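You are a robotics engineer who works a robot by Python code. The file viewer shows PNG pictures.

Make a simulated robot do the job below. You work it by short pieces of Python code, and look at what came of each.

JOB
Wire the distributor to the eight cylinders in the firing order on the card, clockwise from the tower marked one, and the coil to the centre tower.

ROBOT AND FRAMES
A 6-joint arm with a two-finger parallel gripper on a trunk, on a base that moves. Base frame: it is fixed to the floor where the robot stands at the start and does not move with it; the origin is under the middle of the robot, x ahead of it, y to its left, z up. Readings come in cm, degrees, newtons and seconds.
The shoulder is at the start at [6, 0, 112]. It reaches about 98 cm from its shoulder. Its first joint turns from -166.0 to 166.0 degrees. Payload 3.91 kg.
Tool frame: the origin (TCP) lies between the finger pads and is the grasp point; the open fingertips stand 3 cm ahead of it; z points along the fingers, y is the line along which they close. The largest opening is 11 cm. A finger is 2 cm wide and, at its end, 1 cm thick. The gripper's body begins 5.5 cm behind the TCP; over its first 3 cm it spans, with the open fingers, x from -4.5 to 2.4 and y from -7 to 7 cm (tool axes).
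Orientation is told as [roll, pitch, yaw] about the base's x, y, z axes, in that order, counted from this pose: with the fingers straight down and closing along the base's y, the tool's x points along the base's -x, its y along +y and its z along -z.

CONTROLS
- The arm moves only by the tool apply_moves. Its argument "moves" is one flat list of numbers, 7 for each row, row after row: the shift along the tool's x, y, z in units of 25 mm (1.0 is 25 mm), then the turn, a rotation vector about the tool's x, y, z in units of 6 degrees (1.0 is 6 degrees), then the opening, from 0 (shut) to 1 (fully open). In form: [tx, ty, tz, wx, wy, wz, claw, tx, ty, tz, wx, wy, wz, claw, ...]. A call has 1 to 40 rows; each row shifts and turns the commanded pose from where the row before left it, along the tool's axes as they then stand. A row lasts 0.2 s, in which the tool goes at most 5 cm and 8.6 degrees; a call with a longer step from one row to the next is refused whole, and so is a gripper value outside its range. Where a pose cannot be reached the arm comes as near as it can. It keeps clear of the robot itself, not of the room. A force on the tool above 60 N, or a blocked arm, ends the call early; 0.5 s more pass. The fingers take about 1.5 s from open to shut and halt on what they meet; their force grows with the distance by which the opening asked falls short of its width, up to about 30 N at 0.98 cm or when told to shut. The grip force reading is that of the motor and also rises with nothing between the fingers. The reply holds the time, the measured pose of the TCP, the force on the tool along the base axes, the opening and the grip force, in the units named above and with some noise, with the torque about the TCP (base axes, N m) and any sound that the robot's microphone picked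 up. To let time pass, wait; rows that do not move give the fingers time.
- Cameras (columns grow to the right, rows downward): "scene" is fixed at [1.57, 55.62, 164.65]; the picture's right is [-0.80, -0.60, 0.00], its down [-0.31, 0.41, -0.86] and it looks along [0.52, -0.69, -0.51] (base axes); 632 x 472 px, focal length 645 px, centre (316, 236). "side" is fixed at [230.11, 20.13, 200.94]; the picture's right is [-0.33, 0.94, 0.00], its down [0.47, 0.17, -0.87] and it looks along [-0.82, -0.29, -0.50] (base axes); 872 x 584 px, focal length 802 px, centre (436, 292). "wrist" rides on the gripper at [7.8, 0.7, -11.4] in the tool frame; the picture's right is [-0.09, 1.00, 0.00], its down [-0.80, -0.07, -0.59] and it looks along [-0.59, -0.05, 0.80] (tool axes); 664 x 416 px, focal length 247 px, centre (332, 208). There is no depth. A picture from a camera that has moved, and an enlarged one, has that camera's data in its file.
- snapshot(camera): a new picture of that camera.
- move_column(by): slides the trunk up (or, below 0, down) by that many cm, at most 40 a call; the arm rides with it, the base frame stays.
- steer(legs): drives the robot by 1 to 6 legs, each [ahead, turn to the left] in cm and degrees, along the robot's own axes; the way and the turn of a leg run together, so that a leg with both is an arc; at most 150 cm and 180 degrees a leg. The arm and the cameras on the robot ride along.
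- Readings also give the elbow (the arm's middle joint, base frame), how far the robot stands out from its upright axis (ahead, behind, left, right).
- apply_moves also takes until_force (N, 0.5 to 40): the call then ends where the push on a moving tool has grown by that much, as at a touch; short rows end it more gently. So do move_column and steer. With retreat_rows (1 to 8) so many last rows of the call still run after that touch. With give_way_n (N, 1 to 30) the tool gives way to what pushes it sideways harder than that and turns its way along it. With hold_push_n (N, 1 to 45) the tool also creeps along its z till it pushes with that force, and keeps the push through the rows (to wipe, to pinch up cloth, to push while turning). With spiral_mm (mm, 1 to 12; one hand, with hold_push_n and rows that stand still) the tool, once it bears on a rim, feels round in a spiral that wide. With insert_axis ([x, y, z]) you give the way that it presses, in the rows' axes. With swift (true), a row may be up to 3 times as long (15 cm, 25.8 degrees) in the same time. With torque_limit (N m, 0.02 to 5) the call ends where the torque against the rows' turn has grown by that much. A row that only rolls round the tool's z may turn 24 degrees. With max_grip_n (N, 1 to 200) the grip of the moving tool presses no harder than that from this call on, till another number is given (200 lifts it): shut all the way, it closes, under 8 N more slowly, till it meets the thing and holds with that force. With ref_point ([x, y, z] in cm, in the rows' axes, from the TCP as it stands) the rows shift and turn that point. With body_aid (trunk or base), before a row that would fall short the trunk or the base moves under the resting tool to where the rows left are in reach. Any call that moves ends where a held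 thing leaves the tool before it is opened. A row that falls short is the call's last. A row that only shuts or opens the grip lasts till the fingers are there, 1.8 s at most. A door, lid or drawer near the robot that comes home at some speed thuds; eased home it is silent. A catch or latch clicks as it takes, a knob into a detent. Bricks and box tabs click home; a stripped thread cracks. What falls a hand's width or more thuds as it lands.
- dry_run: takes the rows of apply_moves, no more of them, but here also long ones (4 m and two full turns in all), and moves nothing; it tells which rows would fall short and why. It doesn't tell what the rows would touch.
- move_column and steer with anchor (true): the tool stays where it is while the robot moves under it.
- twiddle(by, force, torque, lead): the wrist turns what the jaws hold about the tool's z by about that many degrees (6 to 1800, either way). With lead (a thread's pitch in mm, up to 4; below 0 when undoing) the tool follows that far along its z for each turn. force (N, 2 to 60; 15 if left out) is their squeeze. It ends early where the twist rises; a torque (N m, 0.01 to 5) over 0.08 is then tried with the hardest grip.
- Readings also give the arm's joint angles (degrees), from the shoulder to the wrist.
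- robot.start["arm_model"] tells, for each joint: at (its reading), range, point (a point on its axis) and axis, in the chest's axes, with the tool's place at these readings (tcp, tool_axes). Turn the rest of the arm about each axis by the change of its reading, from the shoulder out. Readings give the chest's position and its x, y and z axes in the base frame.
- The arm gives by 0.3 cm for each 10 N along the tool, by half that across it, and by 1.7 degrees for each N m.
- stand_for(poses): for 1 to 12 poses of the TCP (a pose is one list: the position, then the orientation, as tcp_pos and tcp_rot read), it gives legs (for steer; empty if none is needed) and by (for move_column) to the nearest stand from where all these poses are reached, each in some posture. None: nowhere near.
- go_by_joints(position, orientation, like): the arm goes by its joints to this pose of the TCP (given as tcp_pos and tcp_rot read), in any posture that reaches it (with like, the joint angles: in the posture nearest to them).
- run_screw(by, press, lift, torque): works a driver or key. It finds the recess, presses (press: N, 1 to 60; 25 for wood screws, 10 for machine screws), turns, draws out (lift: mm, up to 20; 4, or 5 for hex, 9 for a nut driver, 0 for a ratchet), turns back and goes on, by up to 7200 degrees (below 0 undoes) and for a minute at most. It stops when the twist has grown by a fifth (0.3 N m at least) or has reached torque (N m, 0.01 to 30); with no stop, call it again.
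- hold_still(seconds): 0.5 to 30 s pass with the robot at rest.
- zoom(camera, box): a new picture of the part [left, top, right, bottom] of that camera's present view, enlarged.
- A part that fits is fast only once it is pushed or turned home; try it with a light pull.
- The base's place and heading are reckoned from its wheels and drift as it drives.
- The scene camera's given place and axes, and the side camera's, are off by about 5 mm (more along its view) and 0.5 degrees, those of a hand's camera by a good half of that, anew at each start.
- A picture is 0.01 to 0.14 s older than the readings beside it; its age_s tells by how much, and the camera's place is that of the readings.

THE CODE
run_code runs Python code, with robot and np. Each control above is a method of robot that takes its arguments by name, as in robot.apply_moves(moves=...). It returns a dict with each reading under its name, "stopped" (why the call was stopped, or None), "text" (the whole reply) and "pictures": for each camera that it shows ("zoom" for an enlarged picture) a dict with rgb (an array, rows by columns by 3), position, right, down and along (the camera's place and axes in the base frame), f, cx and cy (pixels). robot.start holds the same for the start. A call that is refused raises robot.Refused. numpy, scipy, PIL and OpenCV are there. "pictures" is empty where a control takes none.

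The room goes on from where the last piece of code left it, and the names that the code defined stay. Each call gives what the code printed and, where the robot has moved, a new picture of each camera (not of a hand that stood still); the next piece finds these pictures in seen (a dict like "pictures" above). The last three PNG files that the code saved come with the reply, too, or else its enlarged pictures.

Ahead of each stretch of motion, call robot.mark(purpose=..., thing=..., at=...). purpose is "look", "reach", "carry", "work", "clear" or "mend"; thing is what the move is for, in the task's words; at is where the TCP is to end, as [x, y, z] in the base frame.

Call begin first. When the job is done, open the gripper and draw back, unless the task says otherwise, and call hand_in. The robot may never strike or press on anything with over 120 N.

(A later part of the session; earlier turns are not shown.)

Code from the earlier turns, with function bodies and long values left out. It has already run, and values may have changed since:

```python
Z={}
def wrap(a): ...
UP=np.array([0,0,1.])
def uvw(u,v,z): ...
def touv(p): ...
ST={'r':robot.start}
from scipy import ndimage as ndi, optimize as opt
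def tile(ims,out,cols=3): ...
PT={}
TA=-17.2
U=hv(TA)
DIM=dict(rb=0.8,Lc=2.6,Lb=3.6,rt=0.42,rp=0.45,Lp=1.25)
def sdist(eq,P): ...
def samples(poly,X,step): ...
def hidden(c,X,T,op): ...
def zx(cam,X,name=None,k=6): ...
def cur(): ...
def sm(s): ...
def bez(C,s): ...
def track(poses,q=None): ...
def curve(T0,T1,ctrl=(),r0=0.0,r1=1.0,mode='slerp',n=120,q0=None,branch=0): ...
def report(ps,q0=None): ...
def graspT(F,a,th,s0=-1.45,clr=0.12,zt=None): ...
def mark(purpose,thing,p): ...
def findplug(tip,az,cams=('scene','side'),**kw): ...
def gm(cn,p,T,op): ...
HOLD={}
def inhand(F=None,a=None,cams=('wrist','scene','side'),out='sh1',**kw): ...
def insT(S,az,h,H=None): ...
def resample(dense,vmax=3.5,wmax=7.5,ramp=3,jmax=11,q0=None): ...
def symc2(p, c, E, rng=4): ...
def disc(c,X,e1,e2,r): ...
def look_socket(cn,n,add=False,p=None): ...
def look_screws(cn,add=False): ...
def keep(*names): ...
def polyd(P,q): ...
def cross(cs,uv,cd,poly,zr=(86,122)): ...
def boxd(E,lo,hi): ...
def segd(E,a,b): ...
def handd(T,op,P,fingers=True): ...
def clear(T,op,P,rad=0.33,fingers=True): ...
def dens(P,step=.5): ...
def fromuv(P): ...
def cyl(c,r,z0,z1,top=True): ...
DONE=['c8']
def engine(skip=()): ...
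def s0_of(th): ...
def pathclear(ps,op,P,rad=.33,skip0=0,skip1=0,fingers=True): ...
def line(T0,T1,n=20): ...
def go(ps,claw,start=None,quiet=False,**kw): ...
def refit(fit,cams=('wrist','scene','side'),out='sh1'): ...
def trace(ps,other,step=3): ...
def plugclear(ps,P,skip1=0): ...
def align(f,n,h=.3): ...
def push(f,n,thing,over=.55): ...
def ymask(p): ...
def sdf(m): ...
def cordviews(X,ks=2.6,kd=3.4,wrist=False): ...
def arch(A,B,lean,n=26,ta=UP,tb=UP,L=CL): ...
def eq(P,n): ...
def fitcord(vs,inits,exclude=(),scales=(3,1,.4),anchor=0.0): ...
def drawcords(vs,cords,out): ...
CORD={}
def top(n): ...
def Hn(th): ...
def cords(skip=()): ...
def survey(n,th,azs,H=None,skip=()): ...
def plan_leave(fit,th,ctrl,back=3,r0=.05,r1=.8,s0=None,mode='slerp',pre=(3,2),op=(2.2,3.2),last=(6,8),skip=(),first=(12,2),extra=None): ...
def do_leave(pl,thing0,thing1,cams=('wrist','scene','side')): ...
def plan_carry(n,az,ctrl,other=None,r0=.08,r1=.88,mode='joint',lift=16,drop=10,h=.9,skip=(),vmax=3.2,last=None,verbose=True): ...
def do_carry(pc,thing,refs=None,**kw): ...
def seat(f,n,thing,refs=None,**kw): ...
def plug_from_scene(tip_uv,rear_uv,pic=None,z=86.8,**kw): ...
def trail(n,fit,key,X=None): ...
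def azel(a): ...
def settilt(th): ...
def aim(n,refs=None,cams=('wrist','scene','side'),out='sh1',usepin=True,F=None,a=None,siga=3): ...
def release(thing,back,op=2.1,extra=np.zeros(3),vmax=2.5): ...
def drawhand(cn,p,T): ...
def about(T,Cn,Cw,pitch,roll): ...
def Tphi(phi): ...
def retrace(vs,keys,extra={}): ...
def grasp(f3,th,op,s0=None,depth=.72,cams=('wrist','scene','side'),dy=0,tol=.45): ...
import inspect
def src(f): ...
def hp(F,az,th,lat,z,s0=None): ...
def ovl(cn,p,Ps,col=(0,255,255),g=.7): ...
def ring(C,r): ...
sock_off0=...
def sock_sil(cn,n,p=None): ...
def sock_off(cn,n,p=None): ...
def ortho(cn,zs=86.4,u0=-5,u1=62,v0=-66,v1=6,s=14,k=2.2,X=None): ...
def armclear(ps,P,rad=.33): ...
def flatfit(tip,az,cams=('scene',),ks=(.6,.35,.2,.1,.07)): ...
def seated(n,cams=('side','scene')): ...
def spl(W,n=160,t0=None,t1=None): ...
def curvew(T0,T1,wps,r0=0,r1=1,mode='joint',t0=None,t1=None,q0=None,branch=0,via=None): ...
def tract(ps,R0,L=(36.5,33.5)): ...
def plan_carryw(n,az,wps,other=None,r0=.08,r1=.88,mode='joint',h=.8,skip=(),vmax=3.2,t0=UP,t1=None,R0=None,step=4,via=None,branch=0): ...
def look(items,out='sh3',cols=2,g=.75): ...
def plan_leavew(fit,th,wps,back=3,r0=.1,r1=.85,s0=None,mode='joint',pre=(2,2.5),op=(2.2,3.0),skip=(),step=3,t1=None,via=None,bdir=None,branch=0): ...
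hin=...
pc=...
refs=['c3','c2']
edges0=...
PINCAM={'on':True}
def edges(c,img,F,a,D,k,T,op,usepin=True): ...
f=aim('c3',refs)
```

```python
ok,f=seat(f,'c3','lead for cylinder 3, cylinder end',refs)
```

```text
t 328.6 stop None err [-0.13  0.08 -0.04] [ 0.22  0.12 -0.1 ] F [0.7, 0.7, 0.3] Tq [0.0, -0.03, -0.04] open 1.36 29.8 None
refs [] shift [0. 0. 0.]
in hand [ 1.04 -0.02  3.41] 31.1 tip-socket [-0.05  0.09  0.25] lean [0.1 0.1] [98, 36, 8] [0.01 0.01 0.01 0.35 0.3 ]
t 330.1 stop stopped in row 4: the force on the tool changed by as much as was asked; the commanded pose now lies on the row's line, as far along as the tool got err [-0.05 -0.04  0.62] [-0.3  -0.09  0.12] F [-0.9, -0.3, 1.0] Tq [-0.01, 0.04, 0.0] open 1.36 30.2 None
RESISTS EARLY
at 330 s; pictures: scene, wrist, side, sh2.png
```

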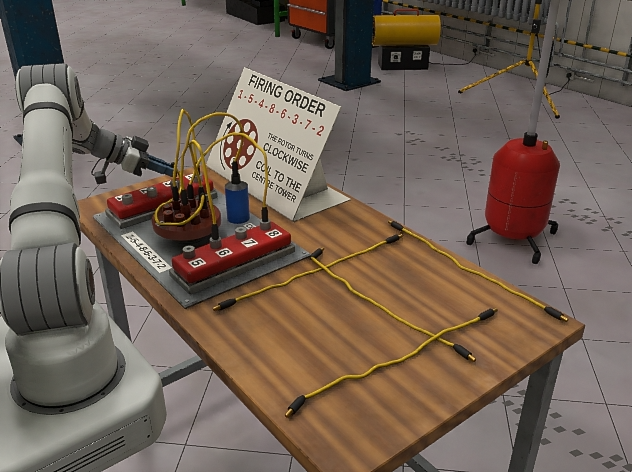

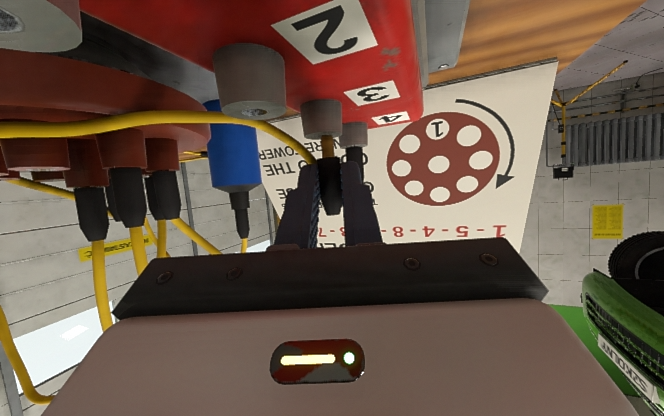

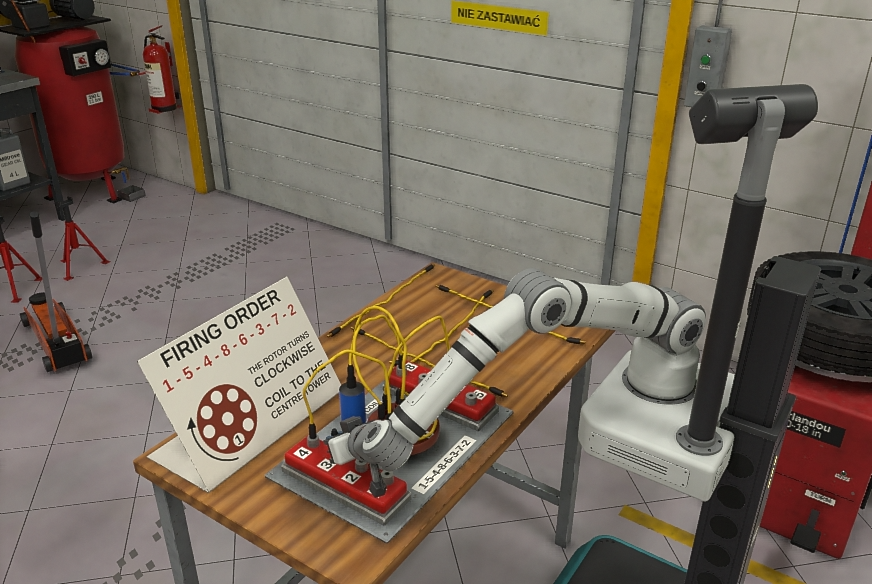

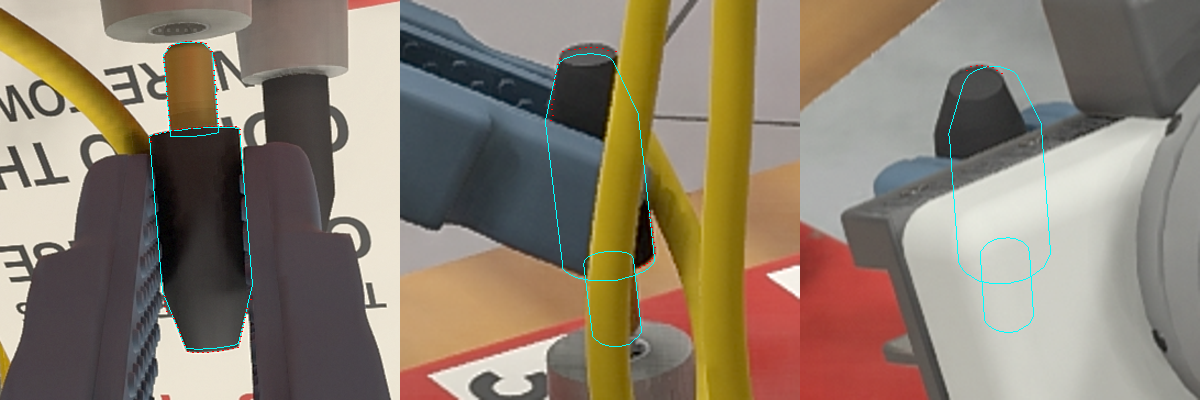

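```python
def sock_off(cn,n,p=None):
    if cn=='wrist':
        T=cur();C=T[0]+T[1]@np.array([7.8,.7,-11.4]);v=C-PT[n]
        if np.degrees(np.arctan2(v[2],np.linalg.norm(v[:2])))<16 and n[0]=='c': return sock_sil(cn,n,p)
    return sock_off0(cn,n,p)
print([sock_sil('wrist',n) for n in ('c3','c2','c4')],[sock_off0('wrist',n) for n in ('c3','c2')])
f=aim('c3',['c3','c2'])
```

```text
[(array([-0.19,  0.14]), 0.1), (array([-0.19,  0.14]), 0.1), (array([-0.22, -0.1 ]), 0.1)] [(array([-0.04,  0.14]), np.float64(0.32416103295992643)), (array([-0.01,  0.1 ]), np.float64(1.7664461632460702))]
refs [('c3', [-0.19, 0.14])] shift [ 0.17 -0.11 -0.11]
in hand [ 1.06 -0.02  3.39] 30.2 tip-socket [ 0.16 -0.13  0.01] lean [0.6 0.6] [96, 37, 39] [0.01 0.02 0.01 0.35 0.31]
at 330 s; pictures: sh1.png
```

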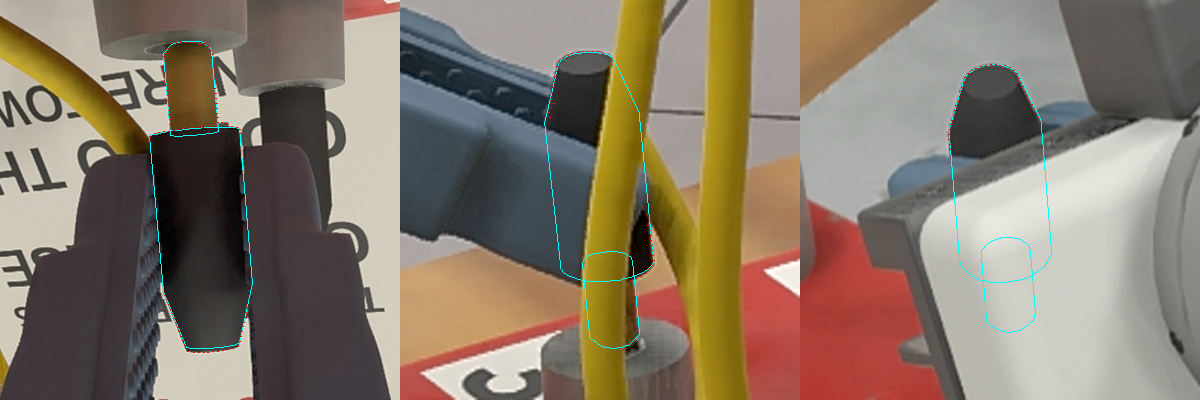

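```python
_s=inspect.getsource(aim).replace("f['T']=T","f['T']=T;f['used']=used");exec(_s)
def seat(f,n,thing,refs=None,**kw):
    if not f.get('used'): print('NO REFS');return False,f
    align(f,n);f=aim(n,refs,out='sh2',**kw)
    if f['used'] and np.linalg.norm((f['tip']-PT[n])[:2])<.2 and np.degrees(np.linalg.norm(f['a'][:2]))<2.5: return push(f,n,thing),f
    print('NOT ALIGNED');return False,f
def push(f,n,thing,over=.55):
    T0=cur();d=PT[n]-f['tip'];lat=d*np.array([1,1,0]);h=-d[2];HOLD.update(F=f['Ft'],a=f['at'])
    ps=[(T0[0]+lat-UP*z,T0[1]) for z in ((h*.2,h*.8) if h>.15 else (h-.12,h-.08))+(h+.25,h+.5)]
    mark('work',thing,T0[0]+lat-UP*(h+DIM['Lp']))
    r=go(ps,0,start=T0,until_force=7)
    if r['stopped'] or r['ft_force'][2]>5: print('RESISTS EARLY');return False
    T1=ps[-1];rest=DIM['Lp']-.5+over
    ps=[(T1[0]-UP*rest*s,T1[1]) for s in (.2,.4,.6,.75,.9,1)]
    r=go(ps,0,start=T1,until_force=30)
    ok='snap' in str(r.get('heard'))
    if ok: DONE.append(n)
    g=inhand(usepin=False,siga=2);print('face',g['F']-PT[n],azel(g['a']),'SNAP' if ok else 'NO SNAP')
    return ok
ok=push(f,'c3','lead for cylinder 3, cylinder end',over=.62)
```

```text
t 331.3 stop None err [ 0.1  -0.    0.02] [-0.07 -0.06  0.01] F [1.5, 1.3, 3.6] Tq [-0.04, 0.01, -0.04] open 1.36 30.2 None
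t 332.9 stop None err [0.11 0.05 0.49] [-0.61  0.27  0.  ] F [0.1, 0.2, 12.4] Tq [-0.21, 0.19, -0.03] open 1.36 30.2 snap
in hand F [ 1.07 -0.01  3.37] tilt 29.9 yaw -0.5 sd [0.02 0.02 0.01 0.54 0.45] [53, 34, 40]
face [-0.06  0.12 -0.  ] [  9.3 -89.3] SNAP
at 333 s; pictures: scene, wrist, side, sh1.png
```

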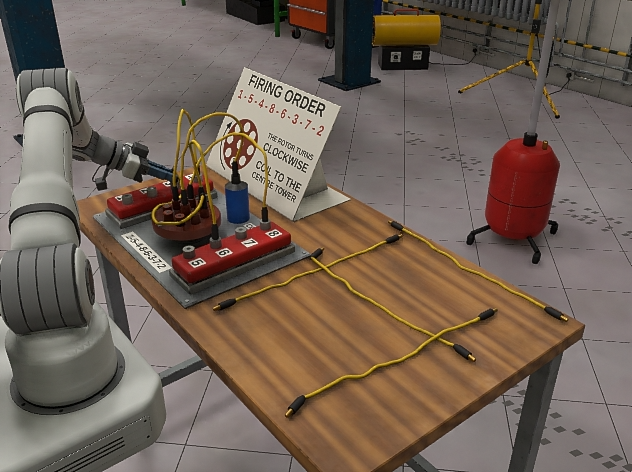

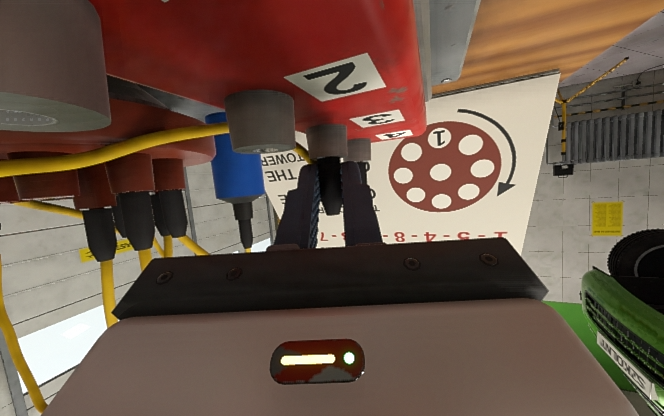

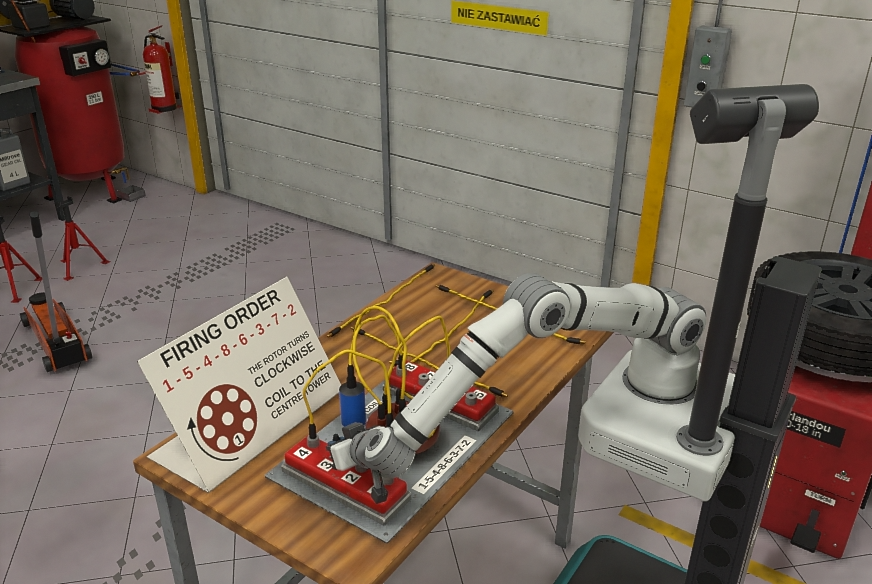

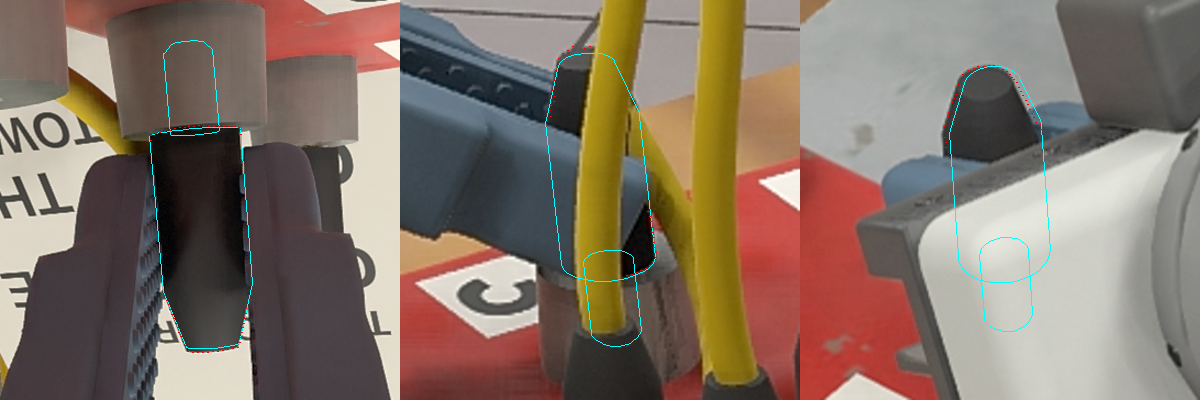

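```python
look([('scene',PT['T2']+U*1,9),('wrist',PT['c4'],8),('scene',PT['c6']+UP*1,16),('scene',PT['c8']+UP*1,16),('wrist',PT['T4'],6),('scene',PT['coil']+UP*1,16)],cols=3)
ims=[]
for n in ('c6','c8','coil','T3','TC','T4'): ims+=seated(n,('scene',))
tile(ims,'sh1',6)
```

```text
c6 [-0.01 -0.02  0.13] [0.6 1.4] [104]
c8 [ 0.01  0.01 -0.03] [-0.8  1.2] [105]
coil [ 0.02  0.01 -0.04] [-0.8  0.9] [105]
T3 [-0.01 -0.01  0.08] [ 6.1 -5.1] [86]
TC [-0.01 -0.02  0.02] [-0.6  0. ] [94]
T4 [-0.01 -0.06 -0.05] [ 0.5 -0.4] [98]
at 333 s; pictures: sh3.png
```

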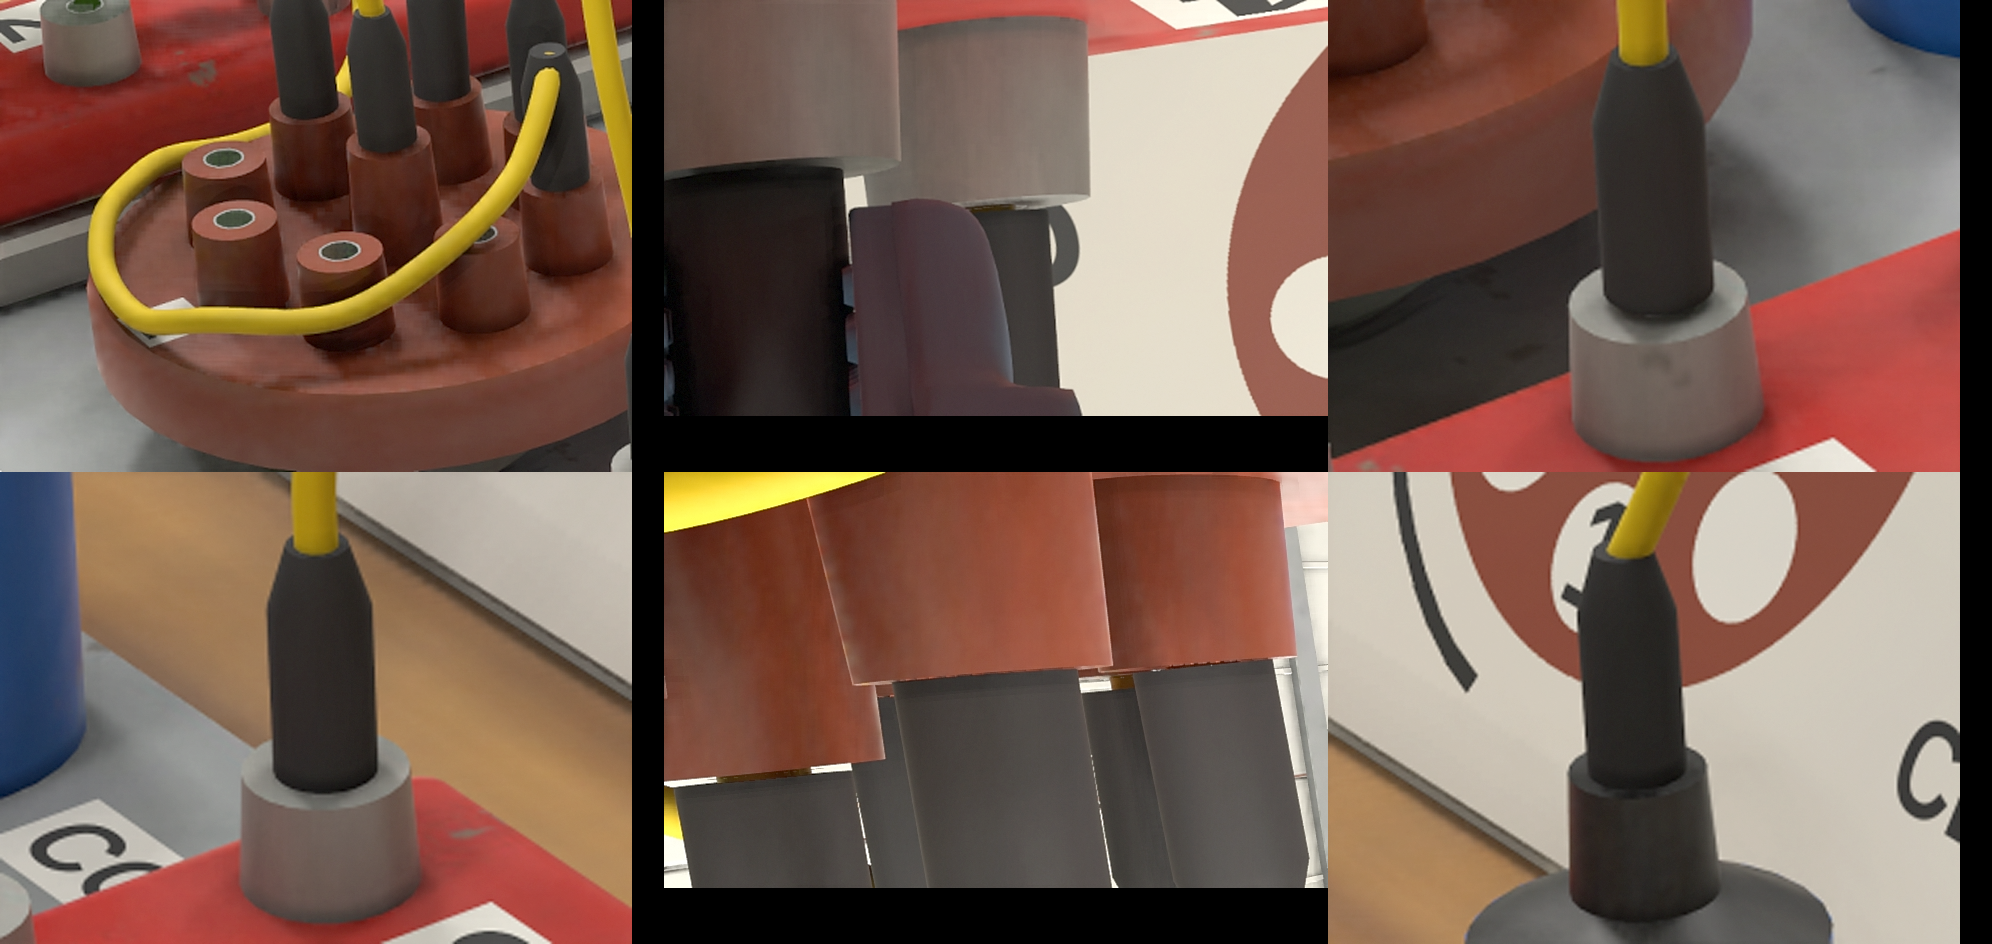

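```python
import os
print(sorted(Z.keys()))
print(sorted(f for f in os.listdir('.') if f.endswith('.png'))[:80])
pics=[k for k,v in globals().items() if isinstance(v,dict) and ('rgb' in v or 'vs' in v)]
print(pics)
```

```text
['a', 'a2', 'b', 'b2', 'd_body', 'd_coil', 'd_cross', 'd_dist', 'd_eng', 'd_far', 'd_gap', 'd_grip', 'd_leads', 'd_near', 'd_tip1', 'd_tip2', 's_coil', 's_cross1', 's_dist', 's_eng', 's_far', 's_leads', 's_near', 's_tip1', 's_tip2', 'w_base', 'w_eng1', 'w_fl', 'w_fr', 'w_pl1', 'w_pl2', 'w_right', 'w_sa', 'w_sb']
['a.png', 'b.png', 'd_body.png', 'd_coil.png', 'd_cross.png', 'd_dist.png', 'd_eng.png', 'd_far.png', 'd_gap.png', 'd_grip.png', 'd_leads.png', 'd_near.png', 'd_tip1.png', 's_coil.png', 's_cross1.png', 's_dist.png', 's_eng.png', 's_far.png', 's_leads.png', 's_near.png', 's_tip1.png', 'sh1.png', 'sh2.png', 'sh3.png', 'topD.png', 'topS.png', 'topSD.png', 'topW.png', 'v_scene.png', 'v_side.png', 'v_wrist.png', 'w_base.png', 'w_eng1.png', 'w_fl.png', 'w_fr.png', 'w_pl1.png', 'w_pl2.png', 'w_right.png', 'w_sa.png', 'w_sb.png', 'wz.png']
['p', 'a', 'b', 'S0', 'D0', 'W0', 'w', 'W1', 'W2', 'pa', 'pb', 'c', 'f', 'ps_', 'pd_', 'cs_', 'cd_', 'f_', 'w0', 'w1', 'za', 'cw', 'pw', 'pd', 'S_']
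at 333 s; pictures: none, as the robot has not moved
```

```python
init=eq(np.vstack([top('T3'),fromuv(np.array([(70.5,-17,95.5),(69.5,-13,93.5),(73,-9.8,93),(79,-10,93),(84,-15,92.5),(87.5,-21,93),(89.3,-22.5,95.5)])),top('c3')]),26)
vs=cordviews(uvw(78,-17,96),ks=4,kd=5,wrist=True);CORD['3']=init;retrace([vs[0],vs[2]],['3']);drawcords(vs,CORD,'sh2')
for th in (45,55): survey('c6',th,[-90,-105,-120,-135,-150],skip=('6',))
```

```text
3 [80] [[72.0, -20.0, 98.0], [70.0, -17.0, 96.0], [71.0, -13.0, 93.0], [74.0, -10.0, 93.0], [79.0, -10.0, 94.0], [82.0, -14.0, 93.0], [84.0, -18.0, 92.0], [87.0, -21.0, 92.0], [89.0, -22.0, 96.0]]
c6 45 -90 eng (2.2, 'fing') noF (5.3, 'body') cord (7.8, 'fing') [ -46.   27.  139. -120.   37.  163.]
c6 45 -105 eng (2.2, 'fing') noF (5.3, 'body') cord (7.0, 'fing') [-50.  29. 133. -95.  40. 154.]
c6 45 -120 eng (2.2, 'fing') noF (4.8, 'body') cord (5.4, 'body') [-52.  32. 125. -75.  46. 149.]
c6 45 -135 eng (2.2, 'fing') noF (4.4, 'body') cord (3.9, 'body') [-52.  36. 118. -60.  54. 146.]
c6 45 -150 eng (2.2, 'fing') noF (3.2, 'body') cord (2.2, 'body') [-51.  39. 110. -48.  62. 147.]
c6 55 -90 eng (2.2, 'fing') noF (5.4, 'body') cord (7.7, 'fing') [ -43.   25.  135. -105.   24.  144.]
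c6 55 -105 eng (2.2, 'fing') noF (5.4, 'body') cord (7.1, 'fing') [-46.  27. 130. -82.  31. 138.]
c6 55 -120 eng (2.2, 'fing') noF (5.4, 'body') cord (6.0, 'body') [-48.  29. 125. -65.  38. 136.]
c6 55 -135 eng (2.2, 'fing') noF (5.3, 'body') cord (4.6, 'body') [-48.  32. 118. -53.  46. 137.]
c6 55 -150 eng (2.2, 'fing') noF (3.6, 'body') cord (2.7, 'body') [-47.  36. 111. -42.  54. 140.]
at 333 s; pictures: sh2.png
```

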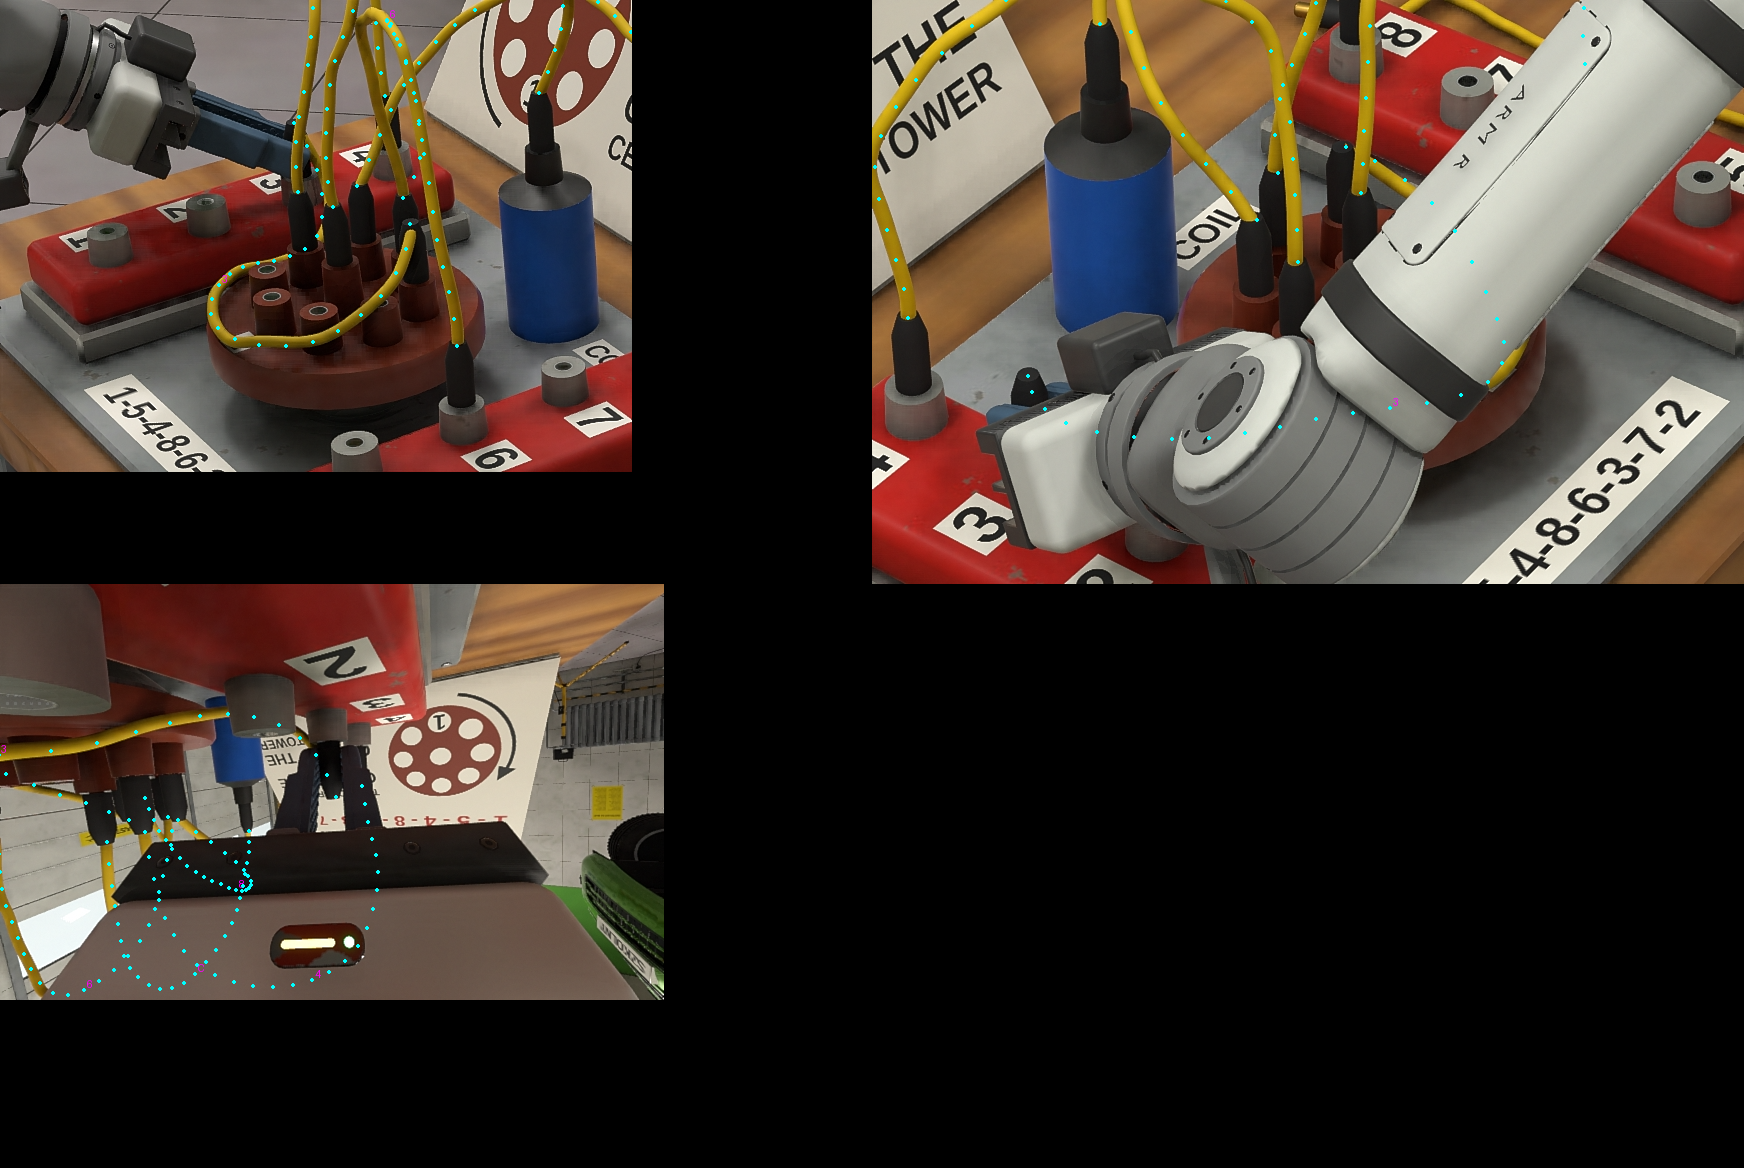

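```python
def plan_to(Tend,wps,back=3,r0=.1,r1=.85,mode='joint',op=(2.2,2.6),skip=(),step=3,t1=None,bdir=None,branch=0,held=True):
    Tc=ST['cmd'];Tm=cur();Trel=(Tc[0]+(Tm[0]-Tc[0])*np.array([.5,.5,1])+UP*.08,Tc[1]) if held else Tc;z=Trel[1][:,2] if bdir is None else -bdir;Tb=(Trel[0]-z*back,Trel[1])
    d=line(Trel,Tb,8)[:-1]+curvew(Tb,Tend,wps,r0,r1,mode,t0=-z,t1=t1,branch=branch)
    ps=resample(d);ok=report(ps)
    ops=np.array([op[0] if np.linalg.norm(p-Trel[0])<9 else op[1] for p,_ in ps])
    print('cords',pathclear(ps,ops,cords(skip),skip0=2),'engine',pathclear(ps,ops,engine(),0,skip0=2),'arm',armclear(ps,cords(skip)),armclear(ps,engine(),0))
    Q=track(ps)
    for i in list(range(0,len(ps),step))+[len(ps)-1]:
        T=ps[i];z=azel(T[1][:,2]);print(touv(T[0]).round(0),'cam',touv(T[0]+T[1]@np.array([8.5,.7,-12.3])).round(0),'tool',round(wrap(z[0]-TA)),round(z[1]),Q[i].round(0) if Q is not None else '',clear(T,ops[i],cords(skip)),clear(T,ops[i],engine(),0))
    return dict(Tc=Tc,Trel=Trel,Tb=Tb,ps=ps,ops=ops,ok=ok)
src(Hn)
Tg6=insT(PT['c6'],TA-112,.55,Hn(45));z6=Tg6[1][:,2];print(touv(Tg6[0]),touv(cur()[0]))
pl=plan_to((Tg6[0]-z6*2.6,Tg6[1]),[uvw(86,-8,103),uvw(72,-5,104),uvw(64,-7.5,103.5)],back=4,t1=z6*.9,r0=.05,r1=.8)
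```

```text
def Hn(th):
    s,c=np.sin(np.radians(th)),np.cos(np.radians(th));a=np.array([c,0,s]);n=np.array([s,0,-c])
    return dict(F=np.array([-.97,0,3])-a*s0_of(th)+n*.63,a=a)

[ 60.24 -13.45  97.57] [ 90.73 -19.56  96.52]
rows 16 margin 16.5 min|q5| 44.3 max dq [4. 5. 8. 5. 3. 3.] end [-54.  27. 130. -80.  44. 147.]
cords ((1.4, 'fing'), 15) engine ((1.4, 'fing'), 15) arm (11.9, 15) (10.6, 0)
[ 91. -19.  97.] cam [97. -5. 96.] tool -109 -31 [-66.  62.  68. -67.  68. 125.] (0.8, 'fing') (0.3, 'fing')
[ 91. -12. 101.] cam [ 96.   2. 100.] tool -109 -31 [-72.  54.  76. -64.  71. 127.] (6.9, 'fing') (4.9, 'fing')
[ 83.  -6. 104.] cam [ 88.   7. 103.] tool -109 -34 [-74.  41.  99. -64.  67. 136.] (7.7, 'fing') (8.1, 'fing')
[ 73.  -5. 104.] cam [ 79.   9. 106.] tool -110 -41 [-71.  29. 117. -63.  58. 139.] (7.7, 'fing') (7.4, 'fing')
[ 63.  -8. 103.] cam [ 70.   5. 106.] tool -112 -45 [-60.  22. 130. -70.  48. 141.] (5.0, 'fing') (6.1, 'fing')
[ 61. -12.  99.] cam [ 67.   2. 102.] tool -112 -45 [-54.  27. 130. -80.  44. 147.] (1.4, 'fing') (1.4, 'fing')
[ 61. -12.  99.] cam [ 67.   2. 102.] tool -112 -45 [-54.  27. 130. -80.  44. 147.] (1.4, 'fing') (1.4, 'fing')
at 333 s; pictures: none, as the robot has not moved
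```

```python
mark('clear','lead for cylinder 3, cylinder end',pl['Tb'][0])
go([pl['Trel'],pl['Trel']],[0,pl['ops'][0]/11],start=pl['Tc'])
mark('mend','lead for cylinder 6, cylinder end (pulled taut earlier)',Tg6[0])
r=go(pl['ps'],pl['ops']/11,start=pl['Trel'])
g6=refit(dict(F=PT['c6']+UP*.15,a=-UP),cams=('wrist',));print(g6['F']-PT['c6'])
look([('scene',PT['T7'],10),('side',PT['T7'],12),('wrist',PT['T7'],4),('wrist',PT['c6'],6)],cols=2)
```

```text
t 333.6 stop None err [ 0.12 -0.06 -0.01] [ 0.12  0.01 -0.24] F [0.7, 1.6, 1.3] Tq [-0.08, 0.05, -0.01] open 2.18 0.3 None
t 337.3 stop None err [ 0.2  -0.1  -0.16] [-0.09 -0.13 -0.05] F [-0.1, -0.1, 0.1] Tq [0.05, 0.0, 0.0] open 2.59 0.1 None
moved [-0.09 -0.15 -0.03] F [ 89.77 -25.95  94.01] [ 46.1 -88.6] [119] [0.05 0.05 0.02 2.05 1.87]
[-0.09 -0.15  0.12]
at 337 s; pictures: scene, wrist, side, sh1.png, wz.png, sh3.png
```

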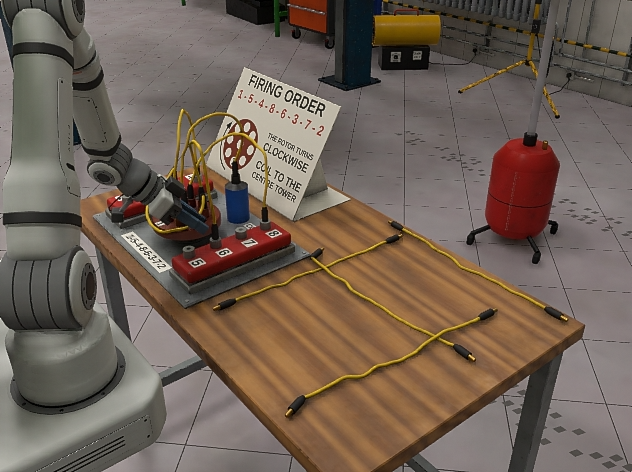

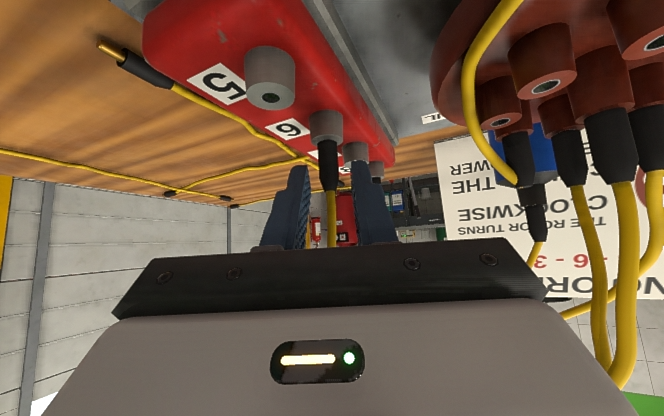

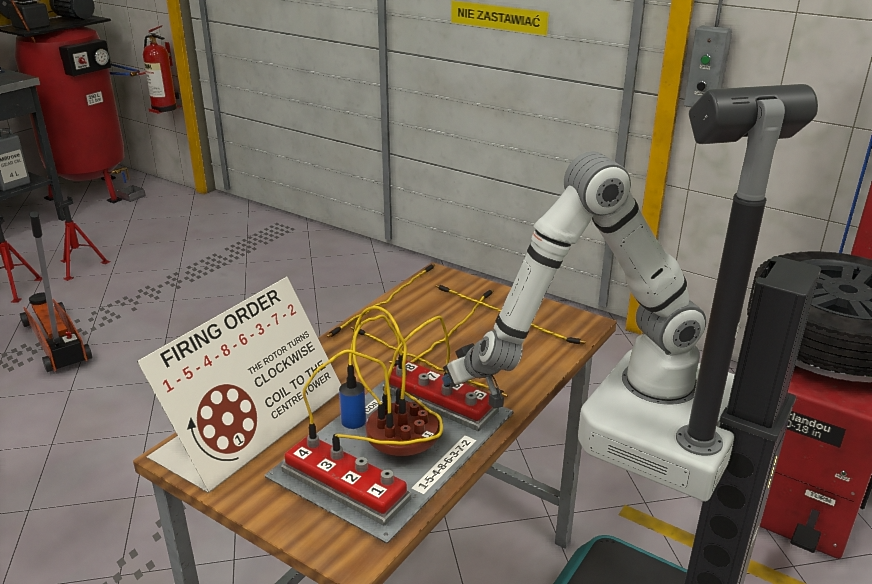

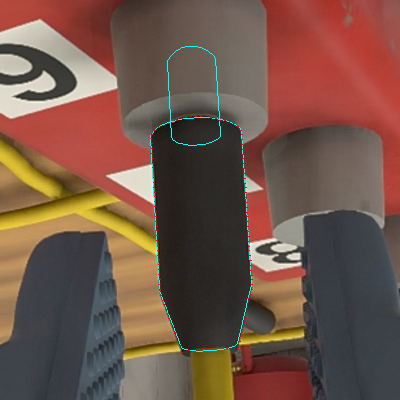

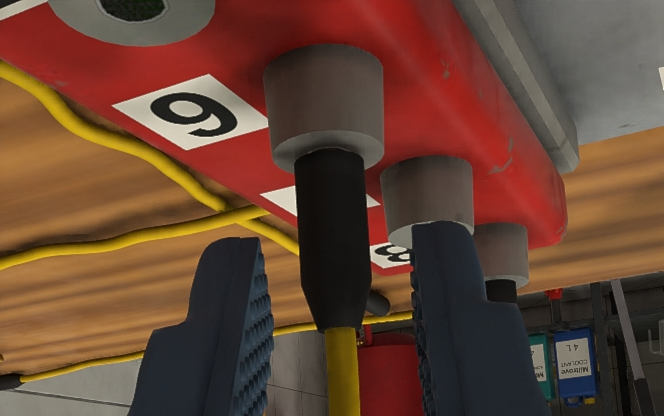

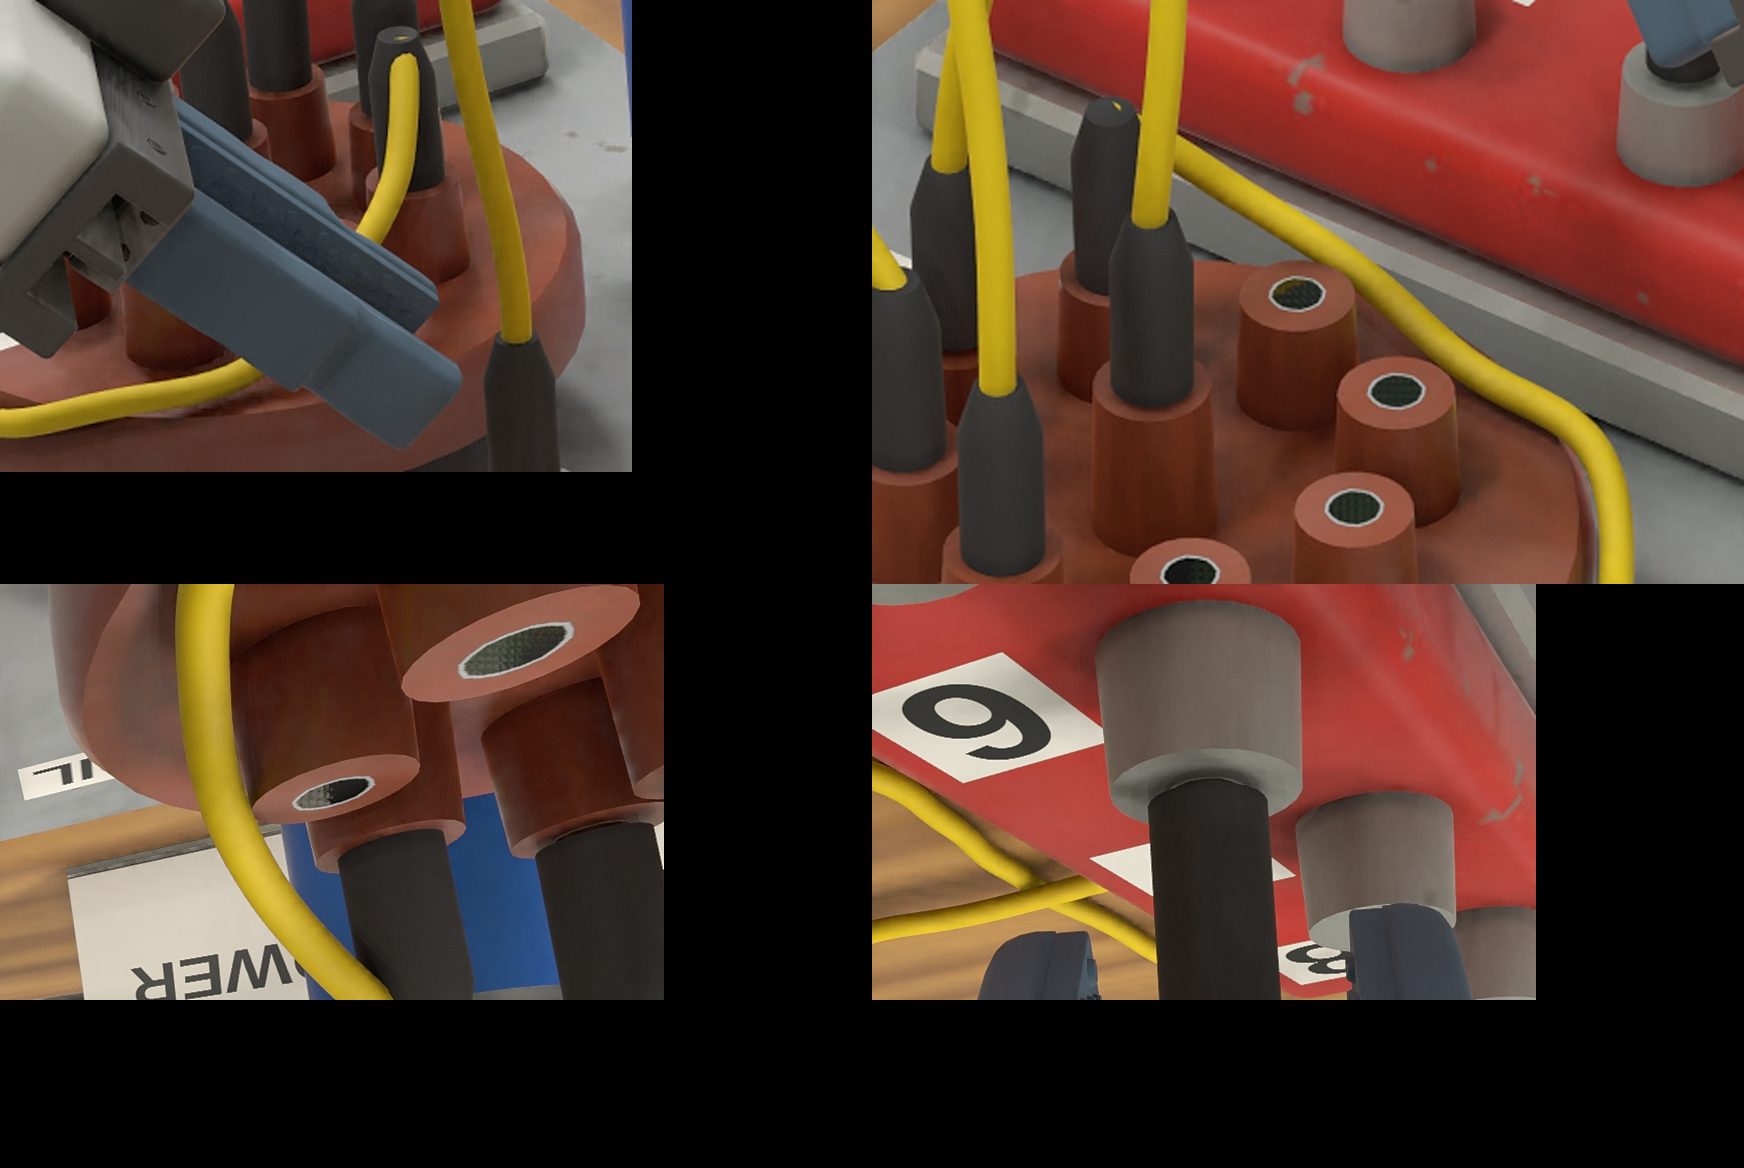

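```python
T0=cur();y=Tg6[1][:,1];Tg=(Tg6[0]+y*((g6['F']-PT['c6'])@y),Tg6[1])
ps=resample(line(T0,Tg,12),1.2,ramp=2)
r=go(ps,2.6/11,start=T0,until_force=4)
if not r['stopped']:
    r=go([Tg],0,start=Tg)
    ps=[(Tg[0]-UP*z,Tg[1]) for z in (.15,.3,.45,.58,.68)]
    r=go(ps,0,start=Tg,until_force=20)
    print(r['text'][:900])
    for cn in ('scene','side'): ims=seated('c6',(cn,))
    look([('wrist',PT['c6'],6),('scene',PT['c6']+UP,16)])
```

```text
t 338.8 stop None err [-0.06 -0.1  -0.06] [-0.04 -0.09  0.02] F [1.3, -0.7, -0.3] Tq [0.0, 0.0, 0.01] open 2.59 0.0 None
t 339.5 stop None err [-0.06 -0.12 -0.09] [0.17 0.06 0.06] F [0.0, -0.6, -0.4] Tq [-0.01, 0.01, -0.03] open 1.35 30.2 None
t 340.9 stop None err [-0.06  0.02  0.37] [-0.56  0.27 -0.01] F [-0.4, -0.5, 12.3] Tq [-0.26, 0.18, 0.02] open 1.35 30.2 None
t: 340.9
tcp_pos: [91.17, -24.37, 97.32]
tcp_rot: [0.2, -45.7, -129.3]
ft_force: [-0.4, -0.5, 12.3]
wrist_torque: [-0.26, 0.18, 0.02]
opening: 1.35
grip_force: 30.2
joint angles: [-51.5, 30.6, 0.0, 129.5, -85.8, 43.5, 151.8]
elbow: [91.2, 0.43, 145.13]
joints allow a turn about the tool's z of: [20.0, -320.0]
trunk travel left (down, up): [-55.0, 6.0]
robot x, y, heading: [79.45, 25.31, -106.8]
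stands out: [47.5, 26.0, 37.4, 26.3]
chest position: [79.35, 25.52, 112.59]
chest axes: [[-0.287, -0.9579, 0.0005], [0.9579, -0.287, 0.0002], [-0.0001, 0.0005, 1.0]]
stops so far: 1, the hardest at 65 N
c6 [ 0.01  0.01 -0.04] [-1.7  2.5] [63]
c6 [ 0.   -0.24 -0.03] [ 1.6 -3.1] [21]
at 341 s; pictures: scene, wrist, side, sh3.png
```

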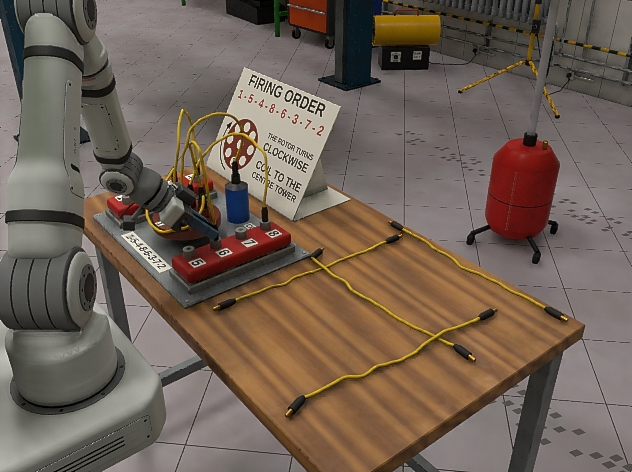

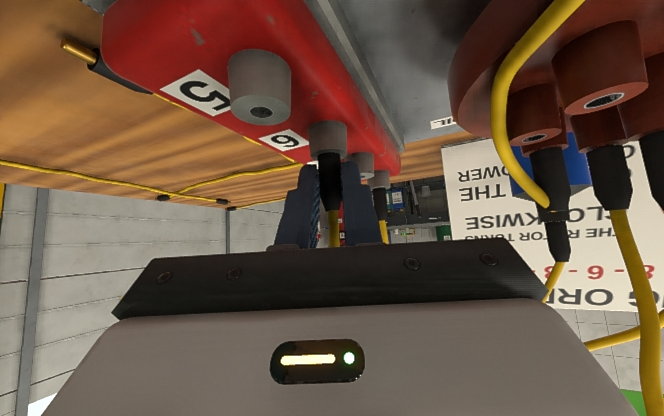

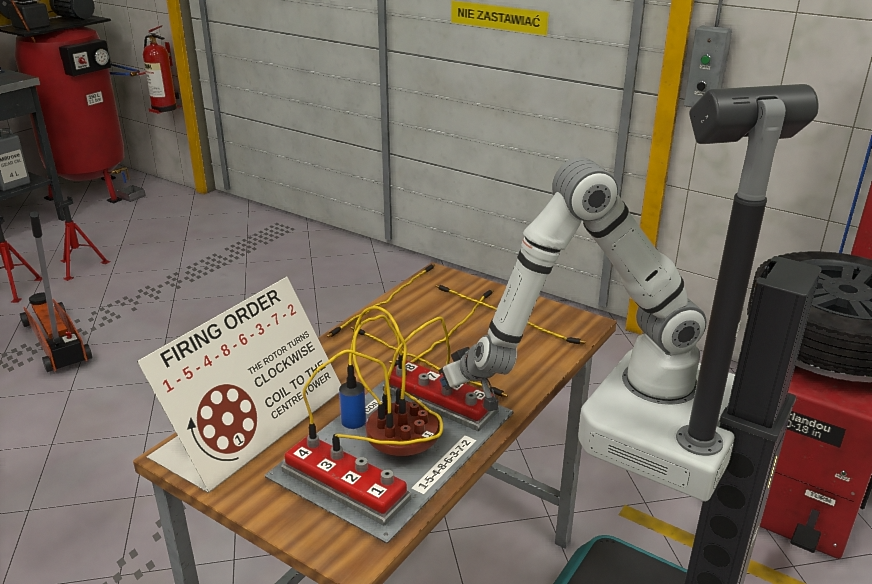

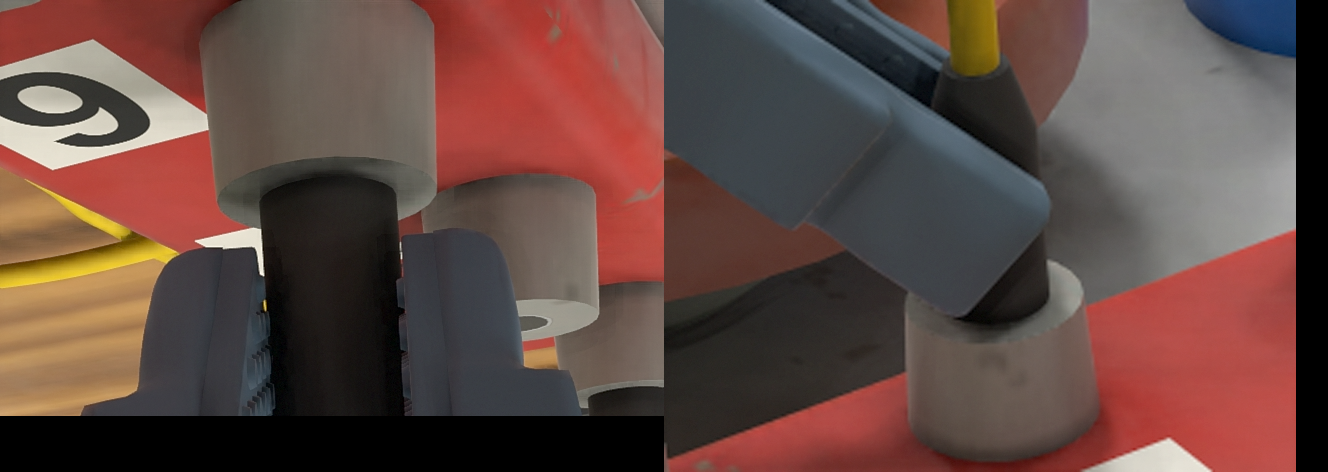

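```python
Tc=ST['cmd'];Tm=cur();Trel=(Tc[0]+(Tm[0]-Tc[0])*np.array([.5,.5,1])+UP*.03,Tc[1])
mark('clear','lead for cylinder 6, cylinder end',Trel[0])
r=go([Trel,Trel],[0,2.3/11],start=Tc)
for cn in ('scene',): ims=seated('c6',(cn,))
look([('wrist',PT['c6'],6),('scene',PT['c6']+UP,16),('wrist',PT['T6'],8),('side',PT['T6']+UP,16)])
```

```text
t 341.8 stop None err [-0.14  0.   -0.03] [0.21 0.2  0.06] F [-0.1, 1.3, -0.2] Tq [0.03, -0.01, -0.02] open 2.25 0.0 None
c6 [ 0.    0.   -0.01] [1.4 0.2] [56]
at 342 s; pictures: scene, wrist, side, sh3.png
```

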